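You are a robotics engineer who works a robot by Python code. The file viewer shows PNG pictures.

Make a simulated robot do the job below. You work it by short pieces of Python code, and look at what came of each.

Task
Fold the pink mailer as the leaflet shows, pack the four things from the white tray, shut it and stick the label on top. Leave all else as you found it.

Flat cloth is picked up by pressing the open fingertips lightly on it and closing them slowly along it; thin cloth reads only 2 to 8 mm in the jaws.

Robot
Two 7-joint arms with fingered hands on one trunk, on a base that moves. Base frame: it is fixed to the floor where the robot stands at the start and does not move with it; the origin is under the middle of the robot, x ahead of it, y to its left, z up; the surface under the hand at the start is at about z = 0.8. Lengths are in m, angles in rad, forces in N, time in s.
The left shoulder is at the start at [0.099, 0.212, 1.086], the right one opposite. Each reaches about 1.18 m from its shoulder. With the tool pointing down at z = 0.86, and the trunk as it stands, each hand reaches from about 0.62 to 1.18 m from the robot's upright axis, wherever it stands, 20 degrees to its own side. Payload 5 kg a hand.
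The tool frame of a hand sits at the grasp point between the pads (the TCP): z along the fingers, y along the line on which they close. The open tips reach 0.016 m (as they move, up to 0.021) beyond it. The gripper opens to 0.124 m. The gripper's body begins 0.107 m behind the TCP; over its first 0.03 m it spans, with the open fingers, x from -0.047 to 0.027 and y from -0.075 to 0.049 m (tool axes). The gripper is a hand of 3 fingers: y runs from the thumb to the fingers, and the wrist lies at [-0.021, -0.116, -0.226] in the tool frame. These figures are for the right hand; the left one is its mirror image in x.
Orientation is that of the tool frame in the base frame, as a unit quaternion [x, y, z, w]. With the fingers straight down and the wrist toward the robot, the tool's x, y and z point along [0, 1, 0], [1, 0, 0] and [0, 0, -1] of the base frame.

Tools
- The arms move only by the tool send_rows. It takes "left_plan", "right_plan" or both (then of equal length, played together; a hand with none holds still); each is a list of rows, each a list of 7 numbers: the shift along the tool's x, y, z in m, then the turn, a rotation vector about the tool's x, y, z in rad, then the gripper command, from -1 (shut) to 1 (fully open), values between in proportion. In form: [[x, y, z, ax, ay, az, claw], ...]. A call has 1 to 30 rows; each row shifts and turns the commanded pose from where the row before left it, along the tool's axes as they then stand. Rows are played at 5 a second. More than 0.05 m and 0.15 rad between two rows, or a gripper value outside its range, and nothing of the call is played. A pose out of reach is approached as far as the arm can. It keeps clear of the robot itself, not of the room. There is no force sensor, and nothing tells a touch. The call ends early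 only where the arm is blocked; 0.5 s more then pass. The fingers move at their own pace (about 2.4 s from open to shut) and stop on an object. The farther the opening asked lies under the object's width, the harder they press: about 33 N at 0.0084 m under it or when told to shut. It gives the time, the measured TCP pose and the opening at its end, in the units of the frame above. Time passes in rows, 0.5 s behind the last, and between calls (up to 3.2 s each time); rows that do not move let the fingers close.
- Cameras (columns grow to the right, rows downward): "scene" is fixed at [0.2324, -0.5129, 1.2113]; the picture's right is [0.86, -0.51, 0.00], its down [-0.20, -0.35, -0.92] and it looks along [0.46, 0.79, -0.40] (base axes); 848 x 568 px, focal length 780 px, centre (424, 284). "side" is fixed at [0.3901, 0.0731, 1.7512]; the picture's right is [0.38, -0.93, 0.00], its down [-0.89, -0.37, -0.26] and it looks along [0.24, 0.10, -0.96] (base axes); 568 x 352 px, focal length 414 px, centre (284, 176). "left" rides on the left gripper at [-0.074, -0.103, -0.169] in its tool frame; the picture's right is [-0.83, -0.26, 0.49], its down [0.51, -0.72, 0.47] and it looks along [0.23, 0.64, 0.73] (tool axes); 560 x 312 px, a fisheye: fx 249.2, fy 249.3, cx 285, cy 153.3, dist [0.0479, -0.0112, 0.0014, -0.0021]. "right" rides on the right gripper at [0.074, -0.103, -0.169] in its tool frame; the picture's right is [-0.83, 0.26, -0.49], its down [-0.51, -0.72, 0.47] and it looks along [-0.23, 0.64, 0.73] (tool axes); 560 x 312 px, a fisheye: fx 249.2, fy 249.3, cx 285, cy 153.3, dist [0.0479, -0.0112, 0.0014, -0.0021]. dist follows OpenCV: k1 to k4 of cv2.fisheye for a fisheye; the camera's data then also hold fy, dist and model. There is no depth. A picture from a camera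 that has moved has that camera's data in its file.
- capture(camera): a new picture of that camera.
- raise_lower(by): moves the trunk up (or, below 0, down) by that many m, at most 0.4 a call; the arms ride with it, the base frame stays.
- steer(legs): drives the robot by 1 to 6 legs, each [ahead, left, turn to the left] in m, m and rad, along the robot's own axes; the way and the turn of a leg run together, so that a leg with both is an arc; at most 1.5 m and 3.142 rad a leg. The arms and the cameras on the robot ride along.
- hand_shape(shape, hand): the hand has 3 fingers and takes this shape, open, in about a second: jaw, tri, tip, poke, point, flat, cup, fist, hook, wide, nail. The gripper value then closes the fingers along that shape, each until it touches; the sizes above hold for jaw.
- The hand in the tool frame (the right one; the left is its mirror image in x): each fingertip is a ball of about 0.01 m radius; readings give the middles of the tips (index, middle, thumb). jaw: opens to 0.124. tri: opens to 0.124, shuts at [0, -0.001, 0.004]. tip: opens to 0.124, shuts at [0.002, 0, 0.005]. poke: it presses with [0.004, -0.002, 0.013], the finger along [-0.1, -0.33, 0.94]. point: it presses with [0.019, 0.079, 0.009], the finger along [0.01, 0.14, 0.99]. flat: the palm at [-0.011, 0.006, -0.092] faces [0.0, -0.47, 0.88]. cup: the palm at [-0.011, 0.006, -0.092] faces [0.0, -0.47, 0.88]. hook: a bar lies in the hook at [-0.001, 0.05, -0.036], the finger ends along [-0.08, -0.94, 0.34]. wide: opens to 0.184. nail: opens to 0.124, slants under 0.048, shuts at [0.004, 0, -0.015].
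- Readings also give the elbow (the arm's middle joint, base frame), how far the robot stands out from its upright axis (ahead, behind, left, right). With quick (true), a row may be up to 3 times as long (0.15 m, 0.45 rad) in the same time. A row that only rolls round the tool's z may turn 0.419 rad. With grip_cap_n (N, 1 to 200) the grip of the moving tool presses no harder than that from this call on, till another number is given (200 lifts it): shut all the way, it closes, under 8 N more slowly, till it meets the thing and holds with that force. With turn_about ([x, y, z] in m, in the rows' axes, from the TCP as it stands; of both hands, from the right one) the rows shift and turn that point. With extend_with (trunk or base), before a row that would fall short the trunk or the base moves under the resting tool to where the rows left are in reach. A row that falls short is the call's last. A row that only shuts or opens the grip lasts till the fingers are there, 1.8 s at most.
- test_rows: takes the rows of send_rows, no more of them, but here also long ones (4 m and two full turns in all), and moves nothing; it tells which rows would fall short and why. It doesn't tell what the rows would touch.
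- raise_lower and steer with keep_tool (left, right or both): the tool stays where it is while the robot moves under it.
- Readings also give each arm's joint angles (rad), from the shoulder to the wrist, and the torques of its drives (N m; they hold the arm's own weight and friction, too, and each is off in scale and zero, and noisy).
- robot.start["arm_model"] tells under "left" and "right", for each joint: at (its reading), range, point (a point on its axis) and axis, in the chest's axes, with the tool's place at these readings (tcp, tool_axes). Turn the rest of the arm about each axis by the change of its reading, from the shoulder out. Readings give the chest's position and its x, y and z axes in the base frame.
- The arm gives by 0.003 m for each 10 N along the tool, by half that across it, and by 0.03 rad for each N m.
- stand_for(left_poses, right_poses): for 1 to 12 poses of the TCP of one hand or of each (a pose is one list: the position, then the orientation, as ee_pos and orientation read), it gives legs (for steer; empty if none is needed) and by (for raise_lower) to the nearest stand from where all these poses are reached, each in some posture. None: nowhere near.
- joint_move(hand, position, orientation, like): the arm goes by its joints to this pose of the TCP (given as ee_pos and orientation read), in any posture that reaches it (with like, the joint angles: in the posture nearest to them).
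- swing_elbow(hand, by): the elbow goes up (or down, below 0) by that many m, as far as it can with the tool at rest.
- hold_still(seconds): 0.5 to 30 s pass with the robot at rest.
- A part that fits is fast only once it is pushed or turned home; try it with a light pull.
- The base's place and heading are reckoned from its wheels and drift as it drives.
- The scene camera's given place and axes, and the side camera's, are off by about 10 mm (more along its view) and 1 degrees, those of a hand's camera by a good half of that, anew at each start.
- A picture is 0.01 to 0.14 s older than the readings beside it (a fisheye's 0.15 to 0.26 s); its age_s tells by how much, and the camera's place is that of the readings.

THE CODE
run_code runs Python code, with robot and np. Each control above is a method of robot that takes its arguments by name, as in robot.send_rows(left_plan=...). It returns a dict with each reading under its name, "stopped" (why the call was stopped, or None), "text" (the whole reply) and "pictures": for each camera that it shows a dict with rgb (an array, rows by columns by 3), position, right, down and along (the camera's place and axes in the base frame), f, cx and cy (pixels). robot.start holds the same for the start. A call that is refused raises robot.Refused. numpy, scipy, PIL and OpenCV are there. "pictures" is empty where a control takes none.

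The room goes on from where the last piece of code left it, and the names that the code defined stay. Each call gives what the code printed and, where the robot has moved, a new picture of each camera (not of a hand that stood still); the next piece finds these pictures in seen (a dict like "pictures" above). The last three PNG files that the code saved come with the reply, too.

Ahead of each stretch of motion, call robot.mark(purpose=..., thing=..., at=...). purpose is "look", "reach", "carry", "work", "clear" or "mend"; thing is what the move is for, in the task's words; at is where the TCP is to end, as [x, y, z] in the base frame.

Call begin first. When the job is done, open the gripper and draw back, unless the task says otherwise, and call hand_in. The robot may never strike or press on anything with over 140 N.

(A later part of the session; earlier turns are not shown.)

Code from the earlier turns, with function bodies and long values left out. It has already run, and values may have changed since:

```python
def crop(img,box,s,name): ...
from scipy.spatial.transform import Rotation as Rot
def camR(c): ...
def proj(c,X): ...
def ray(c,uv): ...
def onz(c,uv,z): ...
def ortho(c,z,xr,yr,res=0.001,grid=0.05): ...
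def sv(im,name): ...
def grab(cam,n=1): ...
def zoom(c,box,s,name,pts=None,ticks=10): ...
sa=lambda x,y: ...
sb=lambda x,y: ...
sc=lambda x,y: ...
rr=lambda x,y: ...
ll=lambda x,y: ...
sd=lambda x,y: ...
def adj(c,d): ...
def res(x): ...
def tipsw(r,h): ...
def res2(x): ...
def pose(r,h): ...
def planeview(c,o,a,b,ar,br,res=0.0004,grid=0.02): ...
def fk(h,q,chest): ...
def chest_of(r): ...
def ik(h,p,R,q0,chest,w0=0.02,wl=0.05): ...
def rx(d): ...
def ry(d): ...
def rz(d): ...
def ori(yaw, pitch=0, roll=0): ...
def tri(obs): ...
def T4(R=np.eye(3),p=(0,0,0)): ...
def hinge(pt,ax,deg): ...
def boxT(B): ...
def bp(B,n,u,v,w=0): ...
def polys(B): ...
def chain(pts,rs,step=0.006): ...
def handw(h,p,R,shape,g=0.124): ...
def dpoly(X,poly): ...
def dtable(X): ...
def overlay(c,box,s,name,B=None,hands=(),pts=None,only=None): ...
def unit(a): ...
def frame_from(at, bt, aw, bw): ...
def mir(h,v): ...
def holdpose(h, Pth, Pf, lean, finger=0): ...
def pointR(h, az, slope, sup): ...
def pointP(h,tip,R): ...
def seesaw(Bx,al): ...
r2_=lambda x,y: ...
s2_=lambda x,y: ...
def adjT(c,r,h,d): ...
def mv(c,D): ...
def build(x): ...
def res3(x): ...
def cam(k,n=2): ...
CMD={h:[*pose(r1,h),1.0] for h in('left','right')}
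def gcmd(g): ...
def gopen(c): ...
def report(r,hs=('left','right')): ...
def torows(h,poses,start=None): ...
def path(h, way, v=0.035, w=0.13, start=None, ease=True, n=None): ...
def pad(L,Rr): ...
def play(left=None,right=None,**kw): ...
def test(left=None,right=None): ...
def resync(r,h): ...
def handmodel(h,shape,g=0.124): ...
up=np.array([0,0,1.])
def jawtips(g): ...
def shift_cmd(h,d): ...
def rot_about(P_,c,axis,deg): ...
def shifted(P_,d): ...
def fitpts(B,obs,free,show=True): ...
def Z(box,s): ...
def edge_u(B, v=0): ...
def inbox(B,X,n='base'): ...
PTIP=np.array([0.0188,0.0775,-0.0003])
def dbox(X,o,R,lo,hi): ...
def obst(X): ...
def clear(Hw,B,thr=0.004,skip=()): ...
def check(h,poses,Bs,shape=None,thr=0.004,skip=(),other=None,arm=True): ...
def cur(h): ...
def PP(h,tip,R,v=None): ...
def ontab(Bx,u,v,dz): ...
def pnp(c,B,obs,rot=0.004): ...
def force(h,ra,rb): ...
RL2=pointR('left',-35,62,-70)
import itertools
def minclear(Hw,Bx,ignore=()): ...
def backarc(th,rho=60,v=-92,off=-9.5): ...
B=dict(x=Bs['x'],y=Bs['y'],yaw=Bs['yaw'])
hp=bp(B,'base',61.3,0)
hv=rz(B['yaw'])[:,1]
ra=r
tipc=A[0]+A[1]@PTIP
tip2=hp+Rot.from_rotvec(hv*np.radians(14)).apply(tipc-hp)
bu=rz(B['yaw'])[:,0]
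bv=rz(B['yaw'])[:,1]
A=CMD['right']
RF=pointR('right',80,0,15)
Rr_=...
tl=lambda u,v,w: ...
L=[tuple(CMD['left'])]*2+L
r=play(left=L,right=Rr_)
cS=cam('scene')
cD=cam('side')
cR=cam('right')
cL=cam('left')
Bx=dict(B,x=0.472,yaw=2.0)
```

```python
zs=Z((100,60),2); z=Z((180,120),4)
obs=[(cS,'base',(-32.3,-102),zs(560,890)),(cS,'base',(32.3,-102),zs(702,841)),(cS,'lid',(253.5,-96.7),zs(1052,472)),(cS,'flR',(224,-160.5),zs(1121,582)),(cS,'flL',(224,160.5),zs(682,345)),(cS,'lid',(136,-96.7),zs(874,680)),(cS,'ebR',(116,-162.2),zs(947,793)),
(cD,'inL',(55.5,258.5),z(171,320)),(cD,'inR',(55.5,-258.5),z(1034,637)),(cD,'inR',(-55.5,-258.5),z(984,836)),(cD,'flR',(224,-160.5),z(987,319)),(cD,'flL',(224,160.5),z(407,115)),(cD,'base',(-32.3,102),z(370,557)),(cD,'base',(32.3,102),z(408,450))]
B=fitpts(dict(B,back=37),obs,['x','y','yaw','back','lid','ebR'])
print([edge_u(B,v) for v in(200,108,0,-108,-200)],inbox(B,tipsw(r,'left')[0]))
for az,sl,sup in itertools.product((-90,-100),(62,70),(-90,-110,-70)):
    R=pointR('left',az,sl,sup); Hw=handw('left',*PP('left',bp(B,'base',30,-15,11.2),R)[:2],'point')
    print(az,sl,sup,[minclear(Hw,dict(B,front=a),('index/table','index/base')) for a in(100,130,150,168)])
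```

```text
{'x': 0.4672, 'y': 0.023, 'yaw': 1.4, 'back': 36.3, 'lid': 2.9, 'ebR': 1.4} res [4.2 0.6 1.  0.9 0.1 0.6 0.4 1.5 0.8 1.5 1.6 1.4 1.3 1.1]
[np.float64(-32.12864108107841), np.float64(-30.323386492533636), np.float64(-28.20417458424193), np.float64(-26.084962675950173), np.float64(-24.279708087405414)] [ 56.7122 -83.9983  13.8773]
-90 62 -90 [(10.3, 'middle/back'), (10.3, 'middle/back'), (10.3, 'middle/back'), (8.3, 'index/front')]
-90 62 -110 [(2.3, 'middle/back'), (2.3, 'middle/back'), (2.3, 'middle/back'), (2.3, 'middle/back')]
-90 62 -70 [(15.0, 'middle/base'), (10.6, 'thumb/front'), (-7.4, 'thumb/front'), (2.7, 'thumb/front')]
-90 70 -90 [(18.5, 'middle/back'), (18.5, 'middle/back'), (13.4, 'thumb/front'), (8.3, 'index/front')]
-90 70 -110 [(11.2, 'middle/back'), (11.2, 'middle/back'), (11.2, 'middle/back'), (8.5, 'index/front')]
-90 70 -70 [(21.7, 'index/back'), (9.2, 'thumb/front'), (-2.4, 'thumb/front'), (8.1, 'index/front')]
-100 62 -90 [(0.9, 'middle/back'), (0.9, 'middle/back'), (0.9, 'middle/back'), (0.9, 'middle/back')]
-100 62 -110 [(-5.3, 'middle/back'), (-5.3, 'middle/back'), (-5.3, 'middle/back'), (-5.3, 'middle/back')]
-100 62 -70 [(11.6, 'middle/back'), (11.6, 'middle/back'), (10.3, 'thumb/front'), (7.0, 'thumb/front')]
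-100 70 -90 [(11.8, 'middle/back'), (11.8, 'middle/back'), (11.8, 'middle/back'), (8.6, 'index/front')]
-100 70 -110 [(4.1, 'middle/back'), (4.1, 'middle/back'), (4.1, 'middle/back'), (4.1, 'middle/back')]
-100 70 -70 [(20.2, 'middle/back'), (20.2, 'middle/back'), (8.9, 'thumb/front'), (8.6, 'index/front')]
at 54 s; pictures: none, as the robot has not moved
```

```python
RL3=pointR('left',-90,68,-88); Lh=handw('left',*PP('left',bp(B,'base',32,-15,11.2),RL3)[:2],'point')
qR=np.array(r['right_joint angles']); ch=chest_of(r)
def hh(A_,B_):
    a=np.concatenate(list(A_.values())); b=np.concatenate(list(B_.values()))
    return round(float((np.linalg.norm(a[:,None,:3]-b[None,:,:3],axis=-1)-a[:,None,3]-b[None,:,3]).min()*1000),1)
for th,opts in((0,itertools.product((70,85),(-8,0),(0,25,45))),(60,itertools.product((70,),(0,15),(10,35))),(110,itertools.product((70,),(15,30),(10,35))),(165,itertools.product((60,80),(25,40),(0,35)))):
    for az,sl,sup in opts:
        R=pointR('right',az,sl,sup); Bx=dict(B,front=th); P_=PP('right',bp(Bx,'front',-118,-70,-11.2),R); Hw=handw('right',P_[0],R,'point')
        q,ep,er,pts=ik('right',P_[0],R,qR,ch,w0=0.05,wl=0.02)
        print(th,az,sl,sup,clear(Hw,Bx,0.004),hh(Hw,Lh),np.round(q,1),round(ep,3))
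```

```text
0 70 -8 0 {'index/front': -0.3} 140.3 [ 0.4  0.7 -0.4  2.2  2.1 -0.  -0. ] 0.0
0 70 -8 25 {'index/front': -0.3, 'index/efR': 3.7} 140.3 [ 0.7  1.  -0.8  2.4  2.6  0.3  0.1] 0.0
0 70 -8 45 {'index/front': -0.3, 'index/efR': 2.6} 140.3 [ 1.2  1.2 -1.2  2.4  2.9  0.3  0.4] 0.0
0 70 0 0 {'index/front': -0.4, 'index/efR': -0.2} 140.3 [ 0.6  0.9 -0.7  2.3  2.3  0.2 -0.1] 0.0
0 70 0 25 {'index/front': -1.8, 'index/efR': -1.5} 140.3 [ 0.9  1.1 -1.   2.4  2.9  0.4 -0. ] 0.0
0 70 0 45 {'index/front': -2.8, 'index/efR': -2.6} 140.3 [ 1.9  1.2 -1.8  2.5  2.9  0.5  0.6] 0.0
0 85 -8 0 {'index/front': -0.3} 140.3 [ 0.5  0.7 -0.4  2.1  2.3 -0.4 -0. ] 0.0
0 85 -8 25 {'index/front': -0.3, 'index/efR': 3.5} 140.3 [ 0.8  1.1 -0.7  2.2  2.4 -0.1  0.5] 0.0
0 85 -8 45 {'index/front': -0.3, 'index/efR': 2.4, 'thumb/front': 4.0} 140.3 [ 1.3  1.2 -1.3  2.3  2.4 -0.1  0.9] 0.0
0 85 0 0 {'index/front': -0.4, 'index/efR': -0.4} 140.3 [ 0.6  0.9 -0.5  2.2  2.2 -0.2  0.1] 0.0
0 85 0 25 {'index/front': -1.6, 'index/efR': -2.5} 140.3 [ 0.5  0.9 -0.3  2.3  1.4 -0.5  1.4] 0.0
0 85 0 45 {'index/front': -2.7, 'index/efR': -5.5} 140.3 [ 0.7  0.9 -0.4  2.3  1.4 -0.7  1.8] 0.0
60 70 0 10 {'index/front': -0.3} 125.0 [ 0.9  1.1 -0.9  2.4  2.7  0.4 -0.2] 0.0
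60 70 0 35 {'index/front': -0.3} 125.0 [ 1.9  1.2 -1.8  2.5  2.9  0.5  0.5] 0.0
60 70 15 10 {'index/front': -0.3} 125.0 [ 1.9  1.2 -1.9  2.5  2.9  0.7 -0. ] 0.0
60 70 15 35 {'index/front': -0.3} 125.0 [ 2.7  0.9 -2.6  2.5  2.9  0.7  0.8] 0.007
110 70 15 10 {'index/front': -0.3} 88.4 [ 2.2  1.1 -2.1  2.4  2.9  0.7  0.1] 0.0
110 70 15 35 {'index/front': -0.3} 88.4 [ 2.7  0.9 -2.6  2.4  2.9  0.6  0.9] 0.006
110 70 30 10 {'index/front': -0.3} 88.4 [ 2.7  0.9 -2.6  2.4  2.9  0.7  0.3] 0.009
110 70 30 35 {'index/front': -0.3} 88.4 [ 1.1  0.6 -0.5  2.4  0.8 -1.6  2.2] 0.0
165 60 25 0 {'index/front': -0.3} 49.3 [ 2.5  0.7 -2.5  2.3  2.9  1.   0.3] 0.0
165 60 25 35 {'index/front': -0.3} 49.3 [ 2.6  0.7 -2.6  2.3  2.9  0.7  1. ] 0.018
165 60 40 0 {'index/front': -0.3} 49.3 [ 2.6  0.7 -2.6  2.3  2.9  0.9  0.2] 0.017
165 60 40 35 {'index/front': -0.3} 49.3 [ 2.7  0.7 -2.6  2.2  2.9  0.6  0.9] 0.032
165 80 25 0 {'index/front': -0.3} 49.3 [ 2.3  1.1 -2.1  2.2  2.9  0.3 -0.1] 0.0
165 80 25 35 {'index/front': -0.3} 49.3 [ 1.1  0.7 -0.5  2.3  1.  -1.2  2. ] 0.0
165 80 40 0 {'index/front': -0.3} 49.3 [ 1.   0.7 -0.5  2.3  0.9 -1.1  1.3] 0.0
165 80 40 35 {'index/front': -0.3} 49.3 [ 1.3  0.7 -0.6  2.2  0.9 -1.5  2. ] 0.0
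at 54 s; pictures: none, as the robot has not moved
```

```python
def frontarc(th,rho=56,v=-72,off=-10.5):
    az=np.interp(th,[0,40,70,120,165],[100,95,88,88,88]); sl=np.interp(th,[0,40,70,120,165],[-6,6,16,24,36]); sup=np.interp(th,[0,70,165],[5,12,22])
    return PP('right',bp(dict(B,front=th),'front',-61.3-rho,v,off),pointR('right',az,sl,sup))
R0=pointR('right',100,-6,5)
Ra=path('right',[PP('right',bp(B,'base',-120,-200,-14),R0),PP('right',bp(B,'base',-118,-165,-17),R0),PP('right',bp(B,'base',-118,-72,-15),R0,0.03)])
La=path('left',[PP('left',bp(B,'base',40,-70,30),RL2),PP('left',bp(B,'base',30,-15,30),RL3),PP('left',bp(B,'base',31,-15,3),RL3,0.012)])
ths=np.r_[4,np.linspace(12,165,18)]; Rb_=[frontarc(t) for t in ths]
check('left',La,B); check('right',Ra,B,other=Lh); check('right',Rb_,[dict(B,front=t) for t in ths],other=Lh)
print(np.abs(np.array(torows('right',Rb_,Ra[-1]))).max(0)); test(right=Ra+Rb_); test(left=La)
```

```text
left 14 {'index/table': (-6.5, 13), 'index/base': (-8.5, 13)}
   q range [ 1.24  0.48 -0.72  1.52  0.34 -1.38 -0.91] [ 1.54  0.67 -0.68  2.17  1.67 -1.05  0.77]
right 9 {'index/front': (3.5, 8)}
   q range [ 0.43  0.74 -0.32  1.91  2.2  -0.9   0.06] [ 0.58  1.18 -0.12  2.18  2.47 -0.35  0.34]
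right 19 {'index/front': (-3.7, 4), 'index/efR': (-4.7, 4)}
   q range [ 0.66  0.87 -0.78  2.05  1.09 -1.05  0.12] [ 1.34  1.17 -0.45  2.34  2.35 -0.26  1.69]
[0.0106 0.0086 0.0041 0.0448 0.0423 0.0303 1.    ]
every row is in reach
right fingertips at the last pose, as now bent (base frame): [[0.46, -0.049, 0.826], [0.375, -0.113, 0.873], [0.428, -0.069, 0.863]]
every row is in reach
left fingertips at the last pose, as now bent (base frame): [[0.499, 0.008, 0.804], [0.529, 0.111, 0.85], [0.494, 0.056, 0.827]]
at 54 s; pictures: scene, side
```

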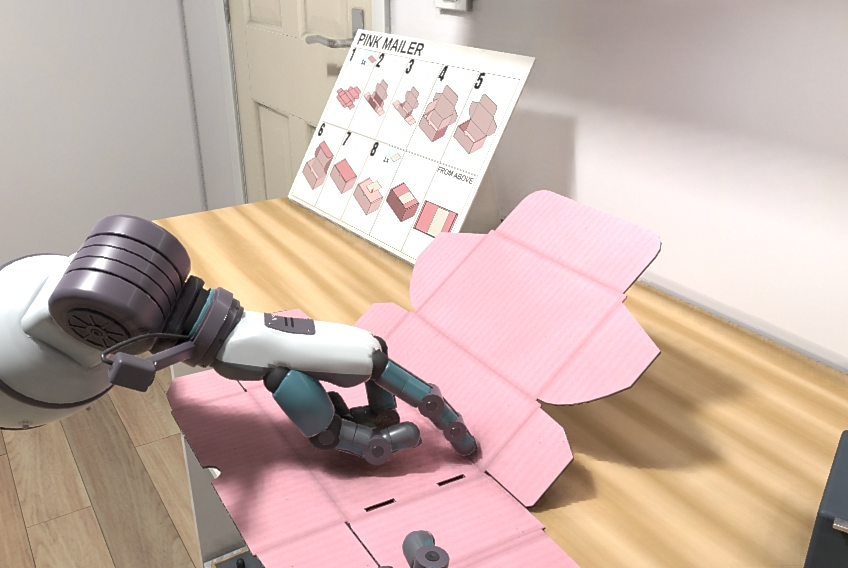

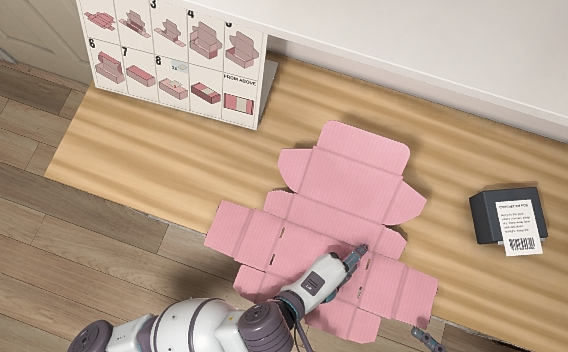

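```python
La=path('left',[PP('left',bp(B,'base',40,-70,30),RL2),PP('left',bp(B,'base',26,-15,30),RL3),PP('left',bp(B,'base',26,-15,2.5),RL3,0.012)])
robot.mark(purpose='reach',thing='front wall of the pink mailer',at=Ra[-1][0].tolist())
r=play(left=La,right=[tuple(CMD['right'])]*3+Ra); ra=r
print(r['left_fingertips'][0],inbox(B,tipsw(r,'left')[0]),inbox(B,tipsw(r,'right')[0]))
robot.mark(purpose='work',thing='front wall of the pink mailer',at=Rb_[12][0].tolist())
r=play(right=Rb_[:13]); report(r,['left']); print(ths[12],r['right_fingertips'][0])
cS=cam('scene'); cD=cam('side'); Bx=dict(B,front=ths[12])
overlay(cD,(180,120,480,352),4,'a.png',Bx); overlay(cS,(100,60,748,568),2,'b.png',Bx)
```

```text
left p [0.5099 0.0859 0.7885] err mm [0.3 1.5 3.4] deg [-0.9  0.3 -0.1] w 0.0001 q [ 1.53  0.61 -0.74  1.53  1.7  -1.34 -0.91] tq [33.85, 7.39, 15.48, 7.91, 0.29, 0.38, -0.14]
right p [ 0.274  -0.0746  0.7742] err mm [-1.7  0.1  0.7] deg [ 0.1 -0.   0.2] w 0.119 q [ 0.61  0.8  -0.38  2.02  2.3  -0.66  0.15] tq [23.94, 19.88, 13.52, 15.13, 0.79, 0.28, -0.18]
t 57.1 stopped None chest [-0.1924, -0.0011, 1.0975]
[-0.0191, 0.0803, -0.001] [ 26.0072 -15.7435   8.572 ] [-118.8795  -70.649   -13.5466]
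right p [ 0.3354 -0.056   0.8665] err mm [-3.3  0.   1.6] deg [ 0.3 -0.  -0.7] w 0.119 q [ 1.3   1.12 -0.88  2.3   1.13 -0.6   1.7 ] tq [38.62, 16.42, 21.46, 3.95, -0.85, 2.37, -0.12]
t 60.3 stopped None chest [-0.1956, -0.0011, 1.1007]
left p [0.514  0.0858 0.8025] err mm [ 4.4  1.4 17.4] deg [-3.8  0.8  1.6] w 0.0001 q [ 1.52  0.61 -0.71  1.52  1.74 -1.32 -0.9 ] tq [16.12, 7.43, -2.16, 7.69, -1.69, -6.25, -1.0]
t 60.3 stopped None chest [-0.1956, -0.0011, 1.1007]
111.0 [0.0186, 0.0766, -0.0004]
at 60 s; pictures: scene, right, left, side, a.png, b.png
```

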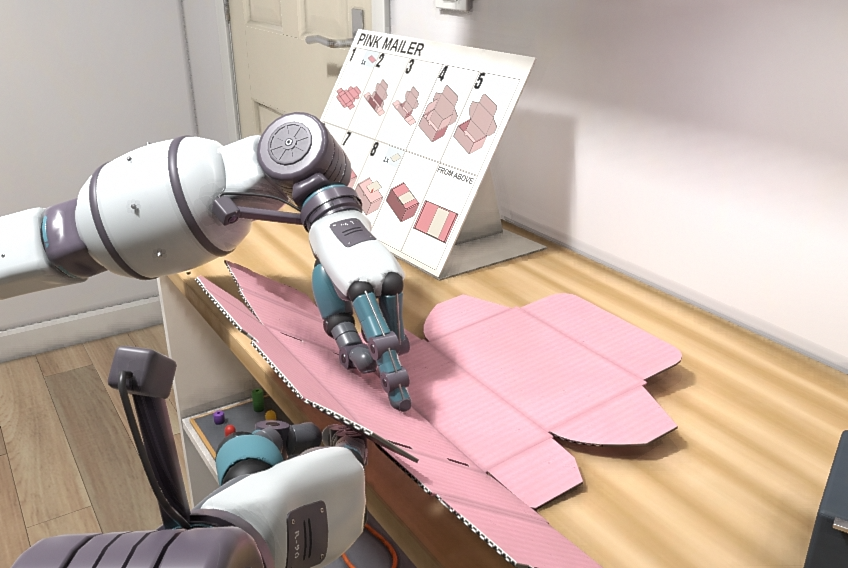

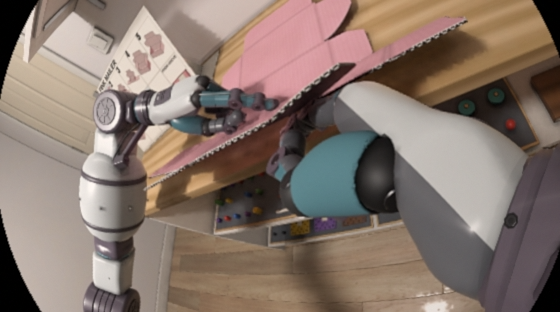

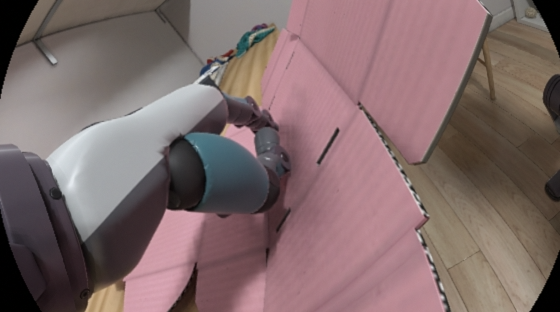

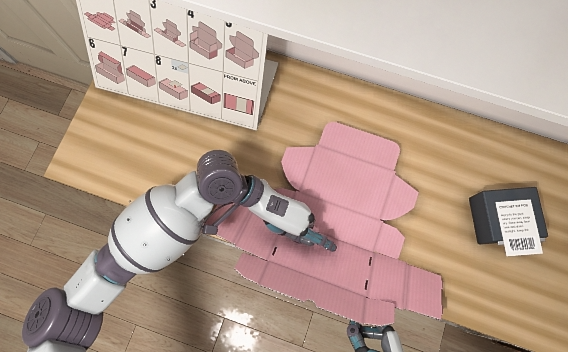

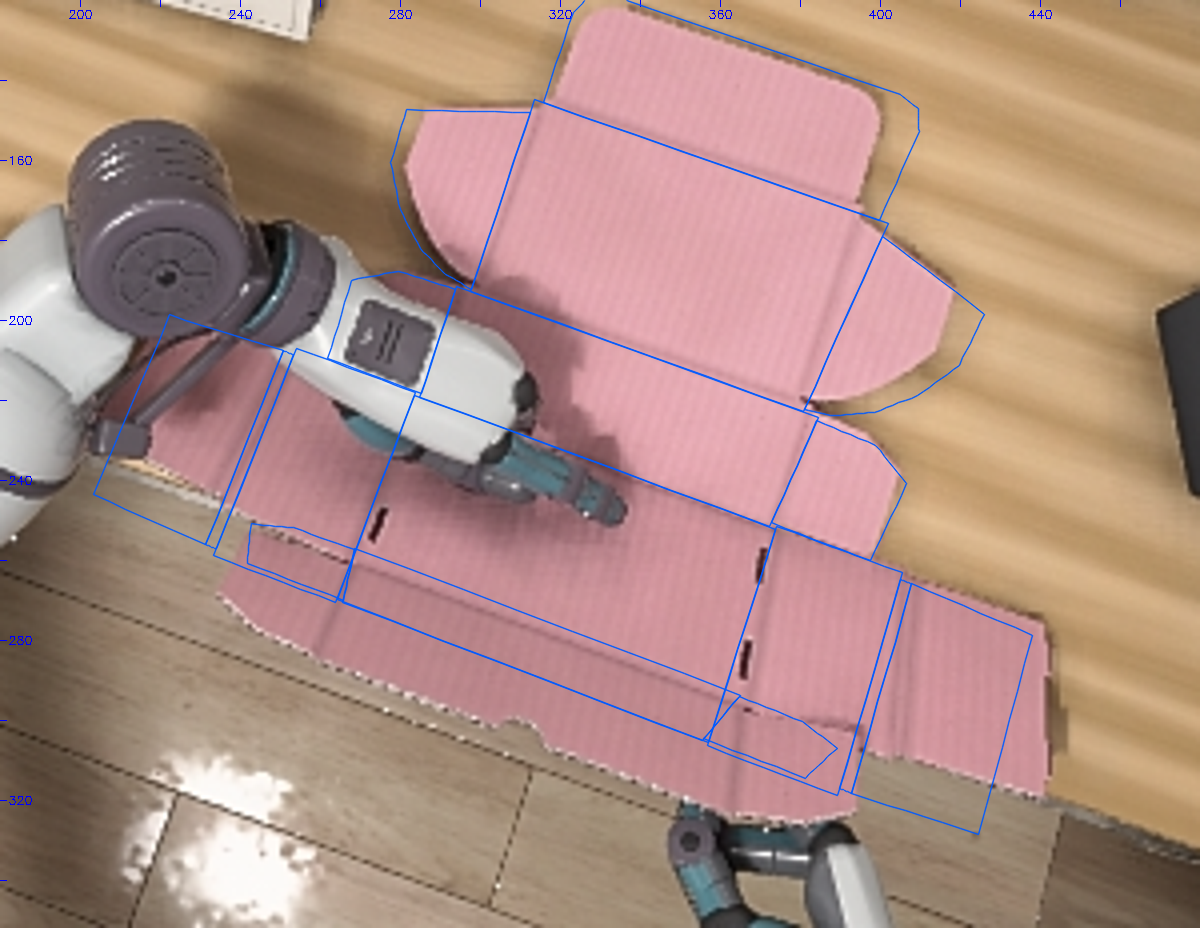

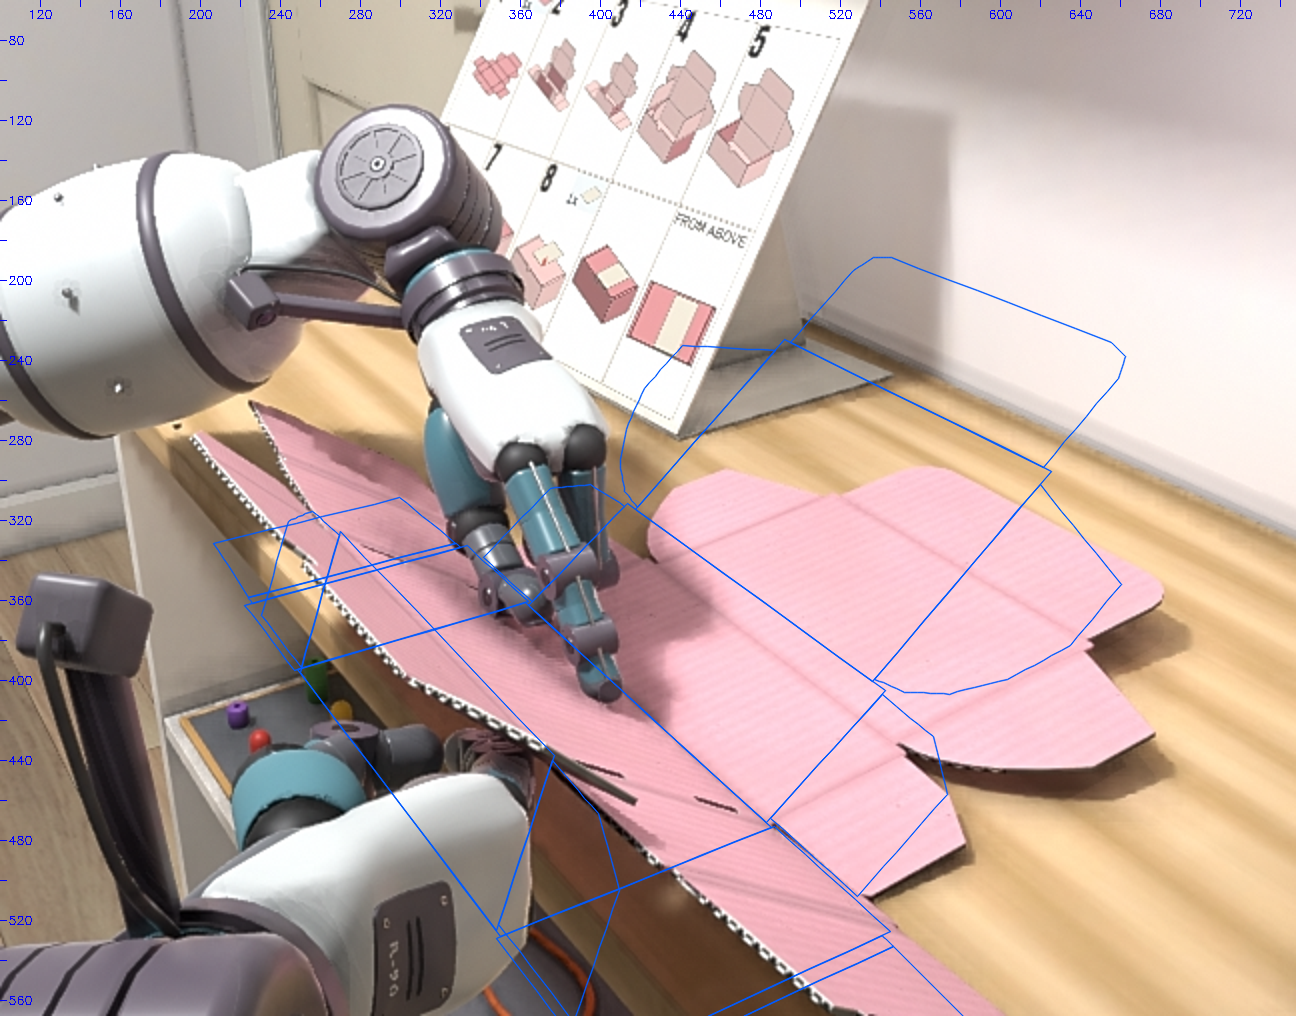

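```python
robot.mark(purpose='mend',thing='front wall of the pink mailer',at=Ra[-1][0].tolist())
r=play(right=[frontarc(t) for t in(100,86,72,58,44,30,16,4)]+[Ra[-1]]); report(r,['left'])
cS=cam('scene'); cD=cam('side')
overlay(cD,(180,120,480,352),4,'a.png',B); overlay(cS,(100,60,748,568),2,'b.png',B)
```

```text
right p [ 0.2753 -0.0749  0.7754] err mm [-0.4 -0.2  1.9] deg [-0.  -0.  -0.1] w 0.119 q [ 0.68  0.89 -0.5   2.02  2.46 -0.59  0.02] tq [25.25, 20.48, 14.15, 13.87, 0.61, 0.06, -0.17]
t 63.8 stopped None chest [-0.194, -0.0012, 1.0977]
left p [0.5083 0.0854 0.7912] err mm [-1.3  1.   6.1] deg [-1.5 -0.  -0.5] w 0.1192 q [ 1.53  0.62 -0.74  1.53  1.72 -1.33 -0.92] tq [32.36, 8.52, 13.9, 6.27, -0.74, 0.58, -0.2]
t 63.8 stopped None chest [-0.194, -0.0012, 1.0977]
at 64 s; pictures: scene, right, left, side, a.png, b.png
```

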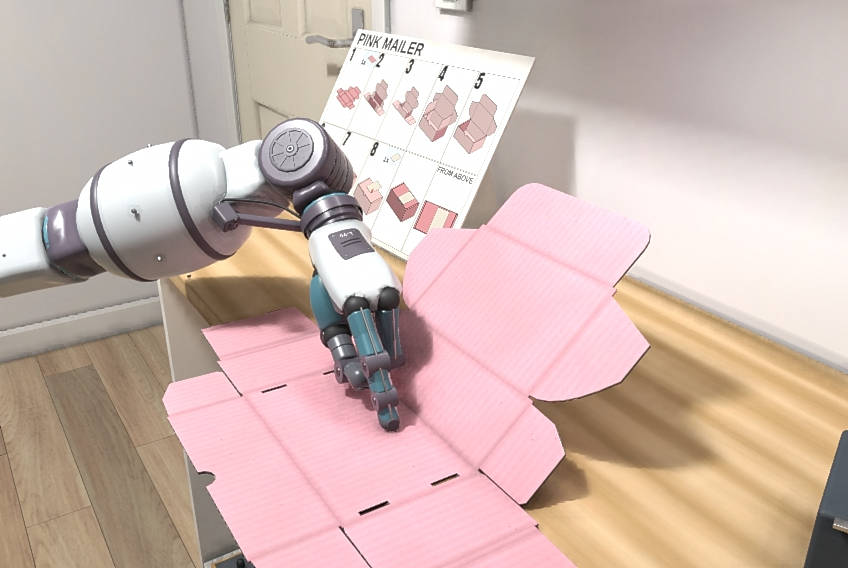

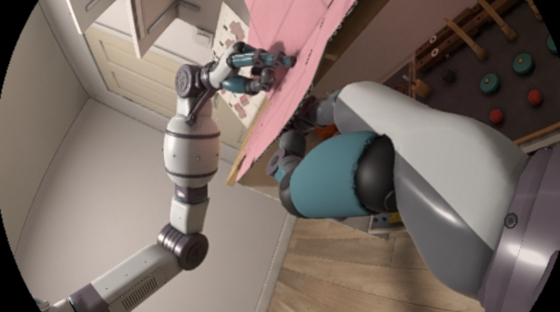

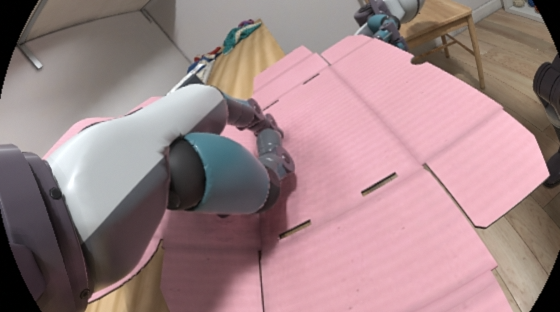

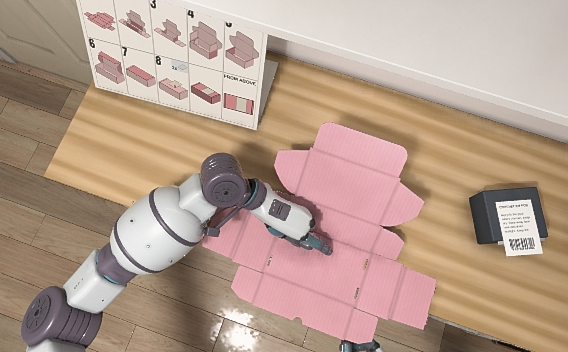

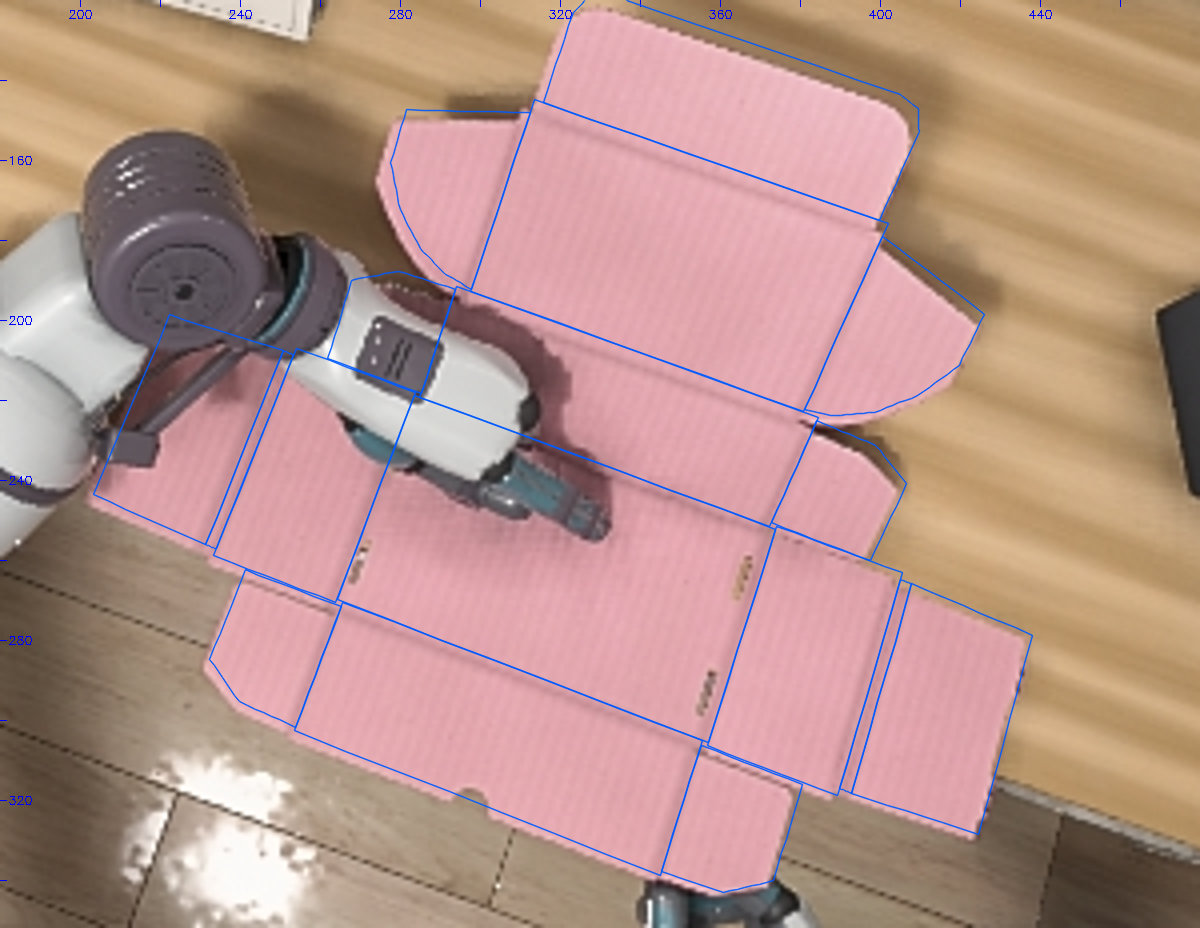

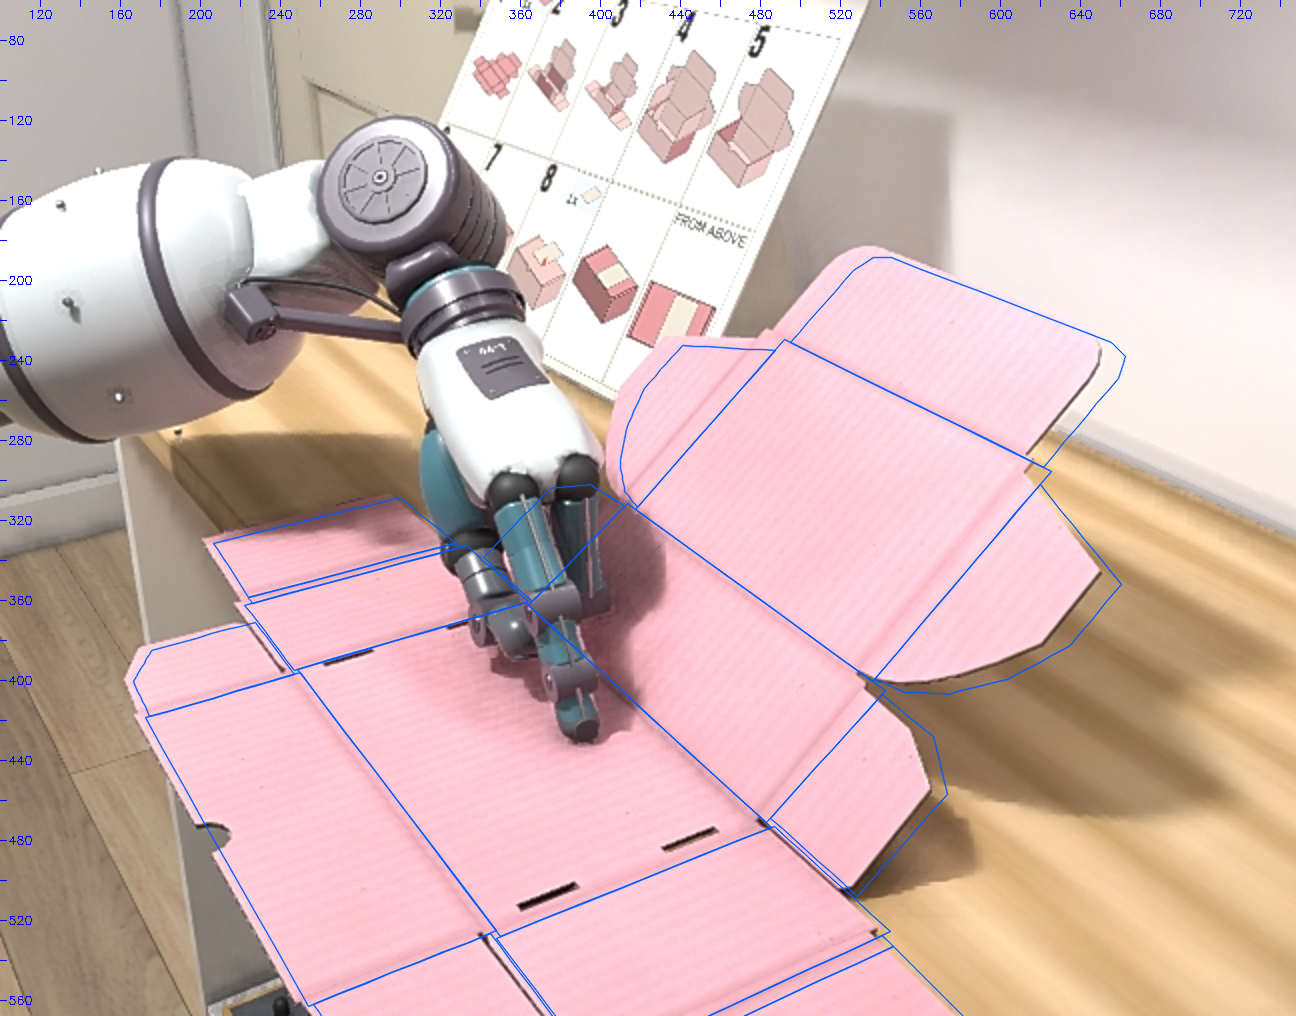

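```python
zs=Z((100,60),2); z=Z((180,120),4)
obs=[(cS,'base',(-32.3,-102),zs(548,897)),(cS,'base',(32.3,-102),zs(689,839)),(cS,'base',(-32.3,102),zs(348,657)),(cS,'flR',(224,-160.5),zs(1101,571)),(cS,'inL',(-55.5,258.5),zs(202,538)),
(cD,'inR',(55.5,-258.5),z(1029,640)),(cD,'inR',(-55.5,-258.5),z(975,841)),(cD,'base',(-32.3,-102),z(707,693)),(cD,'base',(32.3,-102),z(743,578))]
B=fitpts(B,obs,['x','y','yaw','back']); B['ebR']=0
print([edge_u(B,v) for v in(200,0,-200)],inbox(B,tipsw(r,'left')[0]))
La=path('left',[PP('left',bp(B,'base',27,-17,13),RL3,0.008),PP('left',bp(B,'base',19,-22,13),RL3,0.01),PP('left',bp(B,'base',19,-22,-4),RL3,0.008)])
Ra=path('right',[PP('right',bp(B,'base',-128,-72,-15),R0)],n=len(La))
Rb_=[PP('right',bp(B,'base',-128,-72,w),R0) for w in(-5,4)]+[frontarc(t,rho) for t,rho in((20,67),(28,67),(37,66),(46,65),(55,64))]
print(np.abs(np.array(torows('right',Ra+Rb_))).max(0))
robot.mark(purpose='work',thing='front wall of the pink mailer',at=Rb_[-1][0].tolist())
r=play(left=La,right=Ra+Rb_)
cS=cam('scene'); overlay(cS,(100,200,748,568),1.6,'b.png',dict(B,front=55))
```

```text
{'x': 0.4631, 'y': 0.0263, 'yaw': 1.5, 'back': 39.1} res [0.1 0.9 0.3 0.8 2.4 1.3 1.3 0.7 0.6]
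[np.float64(-27.739865115327294), np.float64(-24.24924849049343), np.float64(-20.758631865659577)] [ 28.0857 -14.7891   8.6426]
[0.0125 0.0055 0.0035 0.0539 0.0941 0.0464 1.    ]
left p [0.5013 0.0824 0.7912] err mm [ 2.6  1.8 12.6] deg [-3.3  0.3  0.5] w 0.0 q [ 1.5   0.63 -0.72  1.56  1.73 -1.3  -0.9 ] tq [21.94, 7.84, 4.43, 6.78, -1.72, -2.7, -0.59]
right p [ 0.2783 -0.0619  0.8455] err mm [-1.6  0.1 -0.1] deg [ 0.4  0.6 -0.2] w 0.119 q [ 0.82  1.07 -0.52  2.32  1.47 -0.43  1.17] tq [31.24, 21.06, 18.02, 12.03, 0.24, 2.25, -0.35]
t 67.7 stopped None chest [-0.1951, -0.0004, 1.099]
at 68 s; pictures: scene, right, left, side, b.png
```

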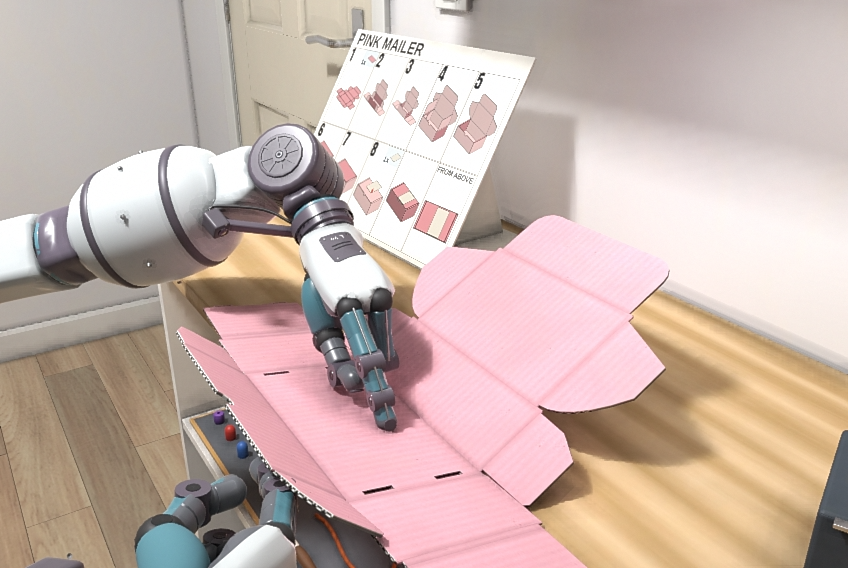

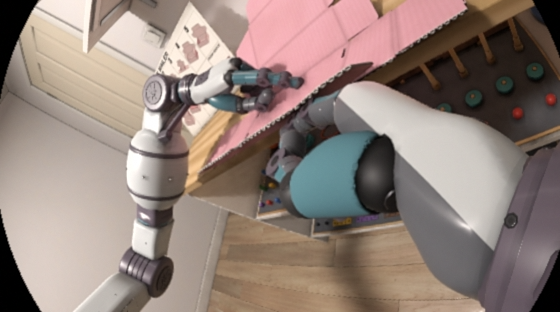

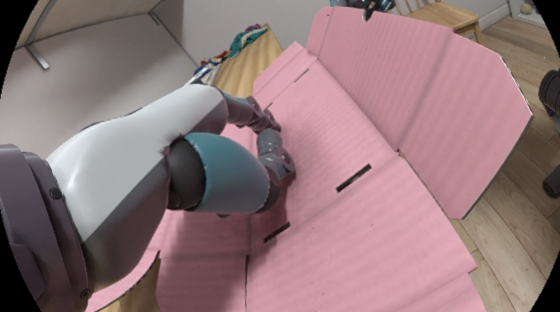

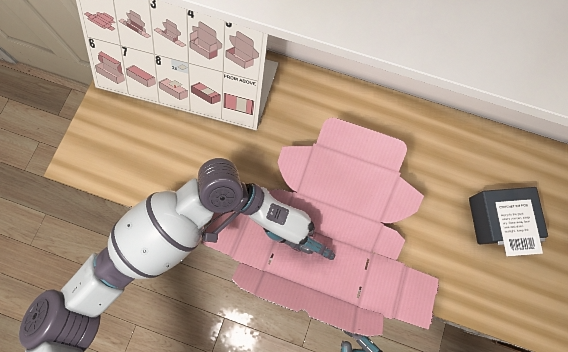

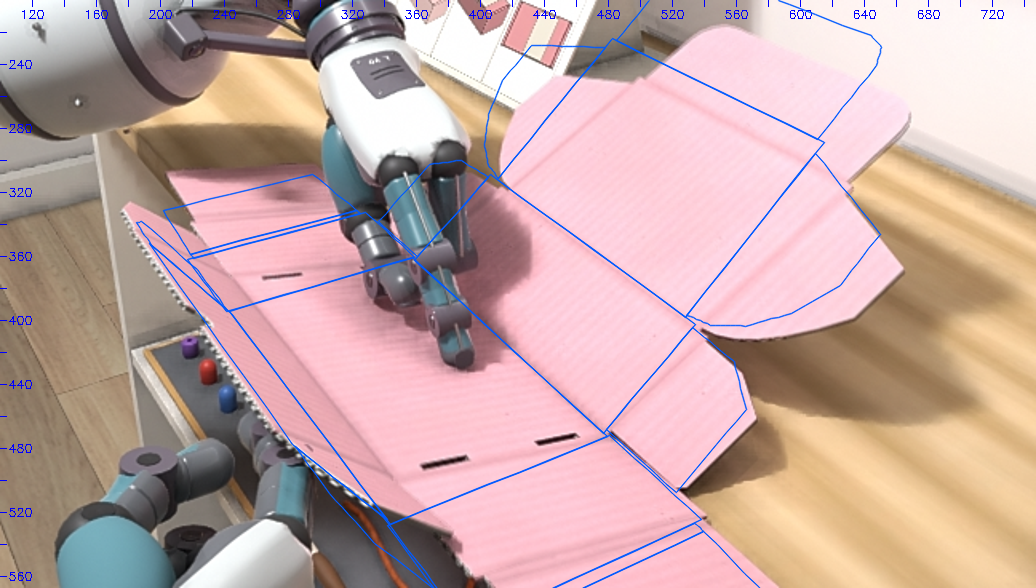

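```python
Rb_=[frontarc(t,rho) for t,rho in((63,66),(71,66),(80,65),(89,64),(98,63),(107,62),(116,61))]
r=play(right=Rb_); report(r,['left'])
cS=cam('scene'); cD=cam('side'); overlay(cS,(100,200,748,568),1.6,'b.png',dict(B,front=113)); overlay(cD,(190,170,470,352),3.5,'a.png',dict(B,front=113))
```

```text
right p [ 0.3416 -0.0521  0.8711] err mm [-0.3  0.2  2. ] deg [ 0.2 -0.2  0.2] w 0.0 q [ 1.09  0.96 -0.56  2.29  1.17 -0.83  1.57] tq [33.29, 18.55, 15.61, 7.33, -0.37, 1.29, -0.11]
t 70.4 stopped None chest [-0.1953, -0.0009, 1.0991]
left p [0.4995 0.0809 0.7887] err mm [ 0.8  0.3 10.1] deg [-2.3  0.1  0.4] w 0.1187 q [ 1.51  0.62 -0.73  1.57  1.72 -1.3  -0.9 ] tq [25.59, 12.09, 9.0, 5.44, -1.52, -2.6, -0.56]
t 70.4 stopped None chest [-0.1953, -0.0009, 1.0991]
at 70 s; pictures: scene, right, left, side, b.png, a.png
```

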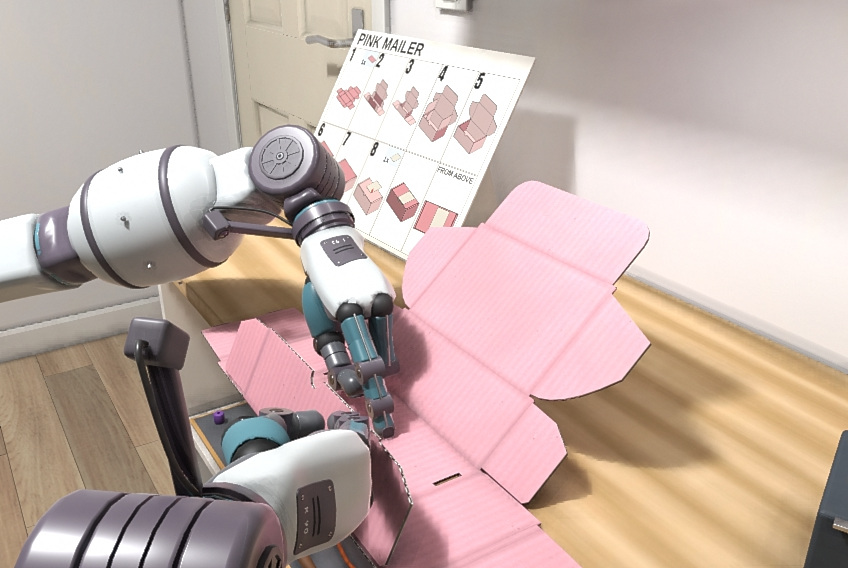

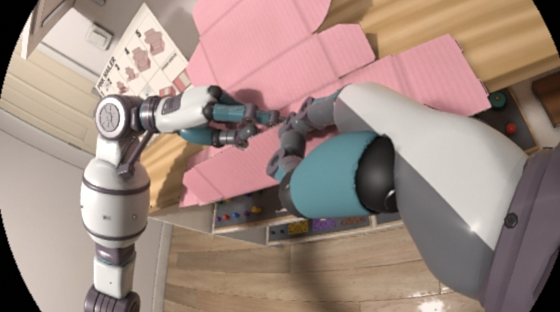

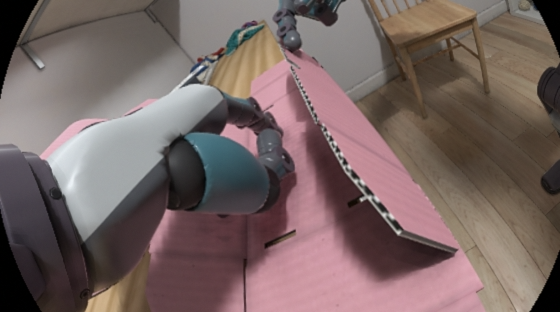

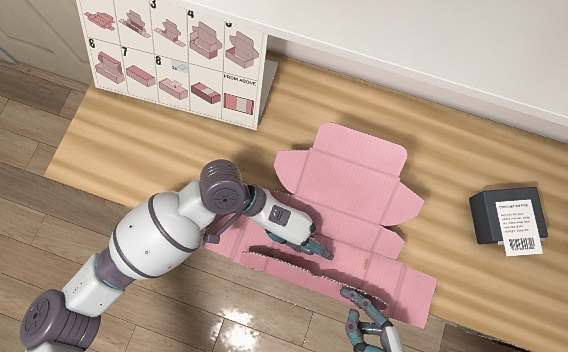

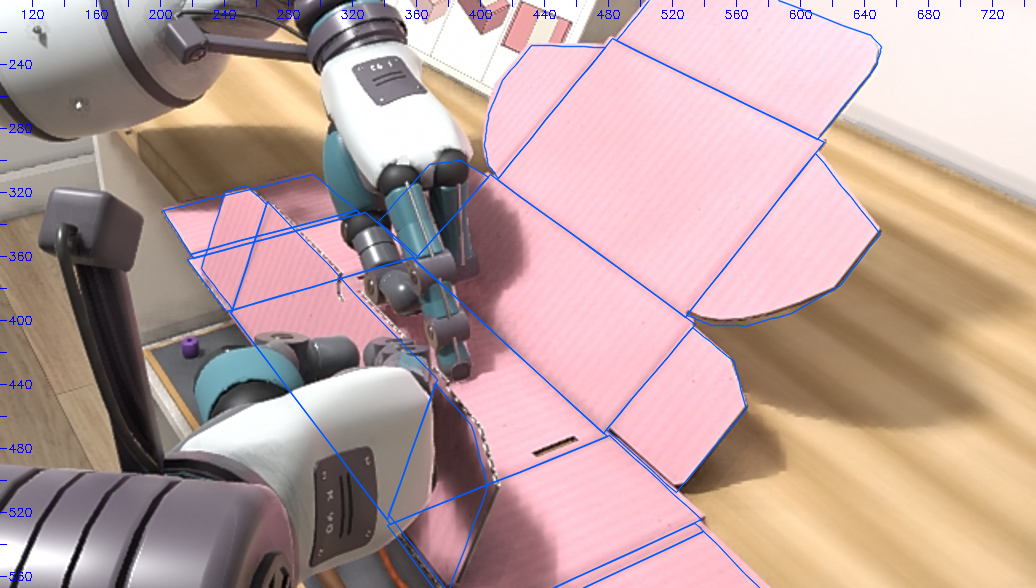

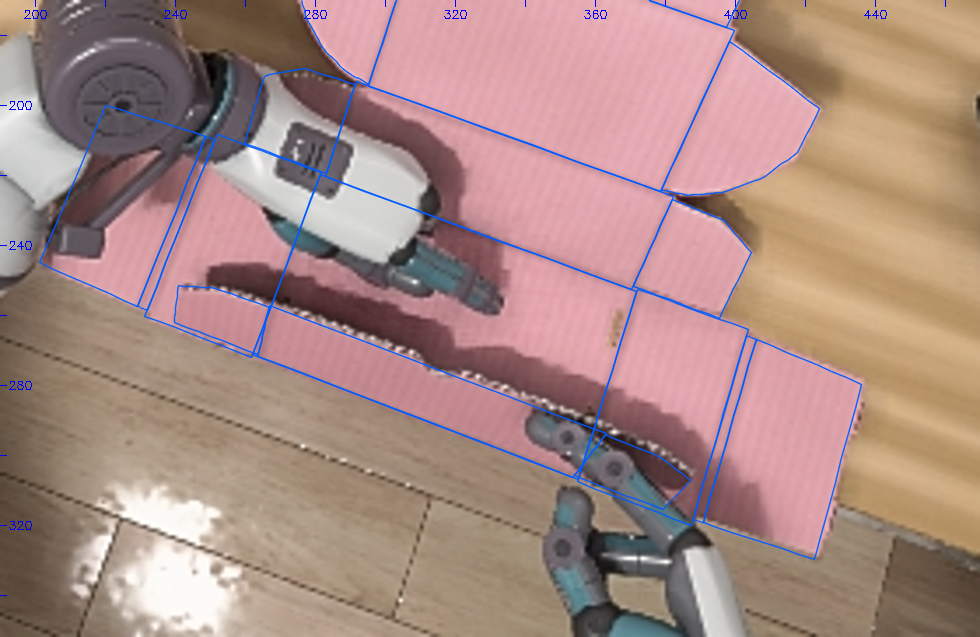

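```python
print([ (a,minclear(handw('left',*pose(r,'left'),'point'),dict(B,front=a),('index/table','index/base'))) for a in(130,140,150,158,165)])
Rb_=[frontarc(t,59) for t in(125,134,143,151,158)]
La=path('left',[shifted(CMD['left'],up*0.005)],n=4,ease=False)
r=play(left=La,right=Rb_)
cS=cam('scene'); overlay(cS,(100,200,748,568),1.6,'a.png',dict(B,front=157))
Rb_=[frontarc(t,59) for t in(150,138,124,110,96,82,68,56)]
r=play(right=Rb_)
cS=cam('scene'); cL=cam('left'); overlay(cS,(100,200,748,568),1.6,'b.png',dict(B,front=70),pts=tipsw(r,'right'))
```

```text
[(130, (16.7, 'thumb/base')), (140, (14.3, 'index/front')), (150, (4.5, 'thumb/front')), (158, (-2.3, 'thumb/front')), (165, (-0.5, 'index/front'))]
left p [0.4995 0.0784 0.7916] err mm [ 0.8 -2.2  8. ] deg [-1.5 -0.   0.6] w 0.1187 q [ 1.52  0.62 -0.74  1.57  1.7  -1.31 -0.88] tq [30.31, 10.6, 12.47, 7.68, -0.22, -1.77, -0.27]
right p [ 0.3737 -0.0487  0.8567] err mm [-2.3 -2.3  8.8] deg [ 0.1 -2.4 -0.4] w 0.1191 q [ 1.24  0.88 -0.65  2.24  1.05 -1.07  1.65] tq [26.24, 15.11, 8.54, -1.74, -0.97, -1.04, 0.16]
t 71.9 stopped None chest [-0.1961, -0.001, 1.0993]
right p [ 0.2831 -0.062   0.8429] err mm [-0.3 -0.5  0.5] deg [ 0.  -0.1  0.1] w 0.0 q [ 0.86  1.09 -0.57  2.31  1.46 -0.41  1.18] tq [27.23, 21.87, 15.72, 10.71, 0.18, 1.3, -0.29]
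t 74.1 stopped None chest [-0.1931, 0.0008, 1.0978]
at 74 s; pictures: scene, right, side, a.png, b.png
```

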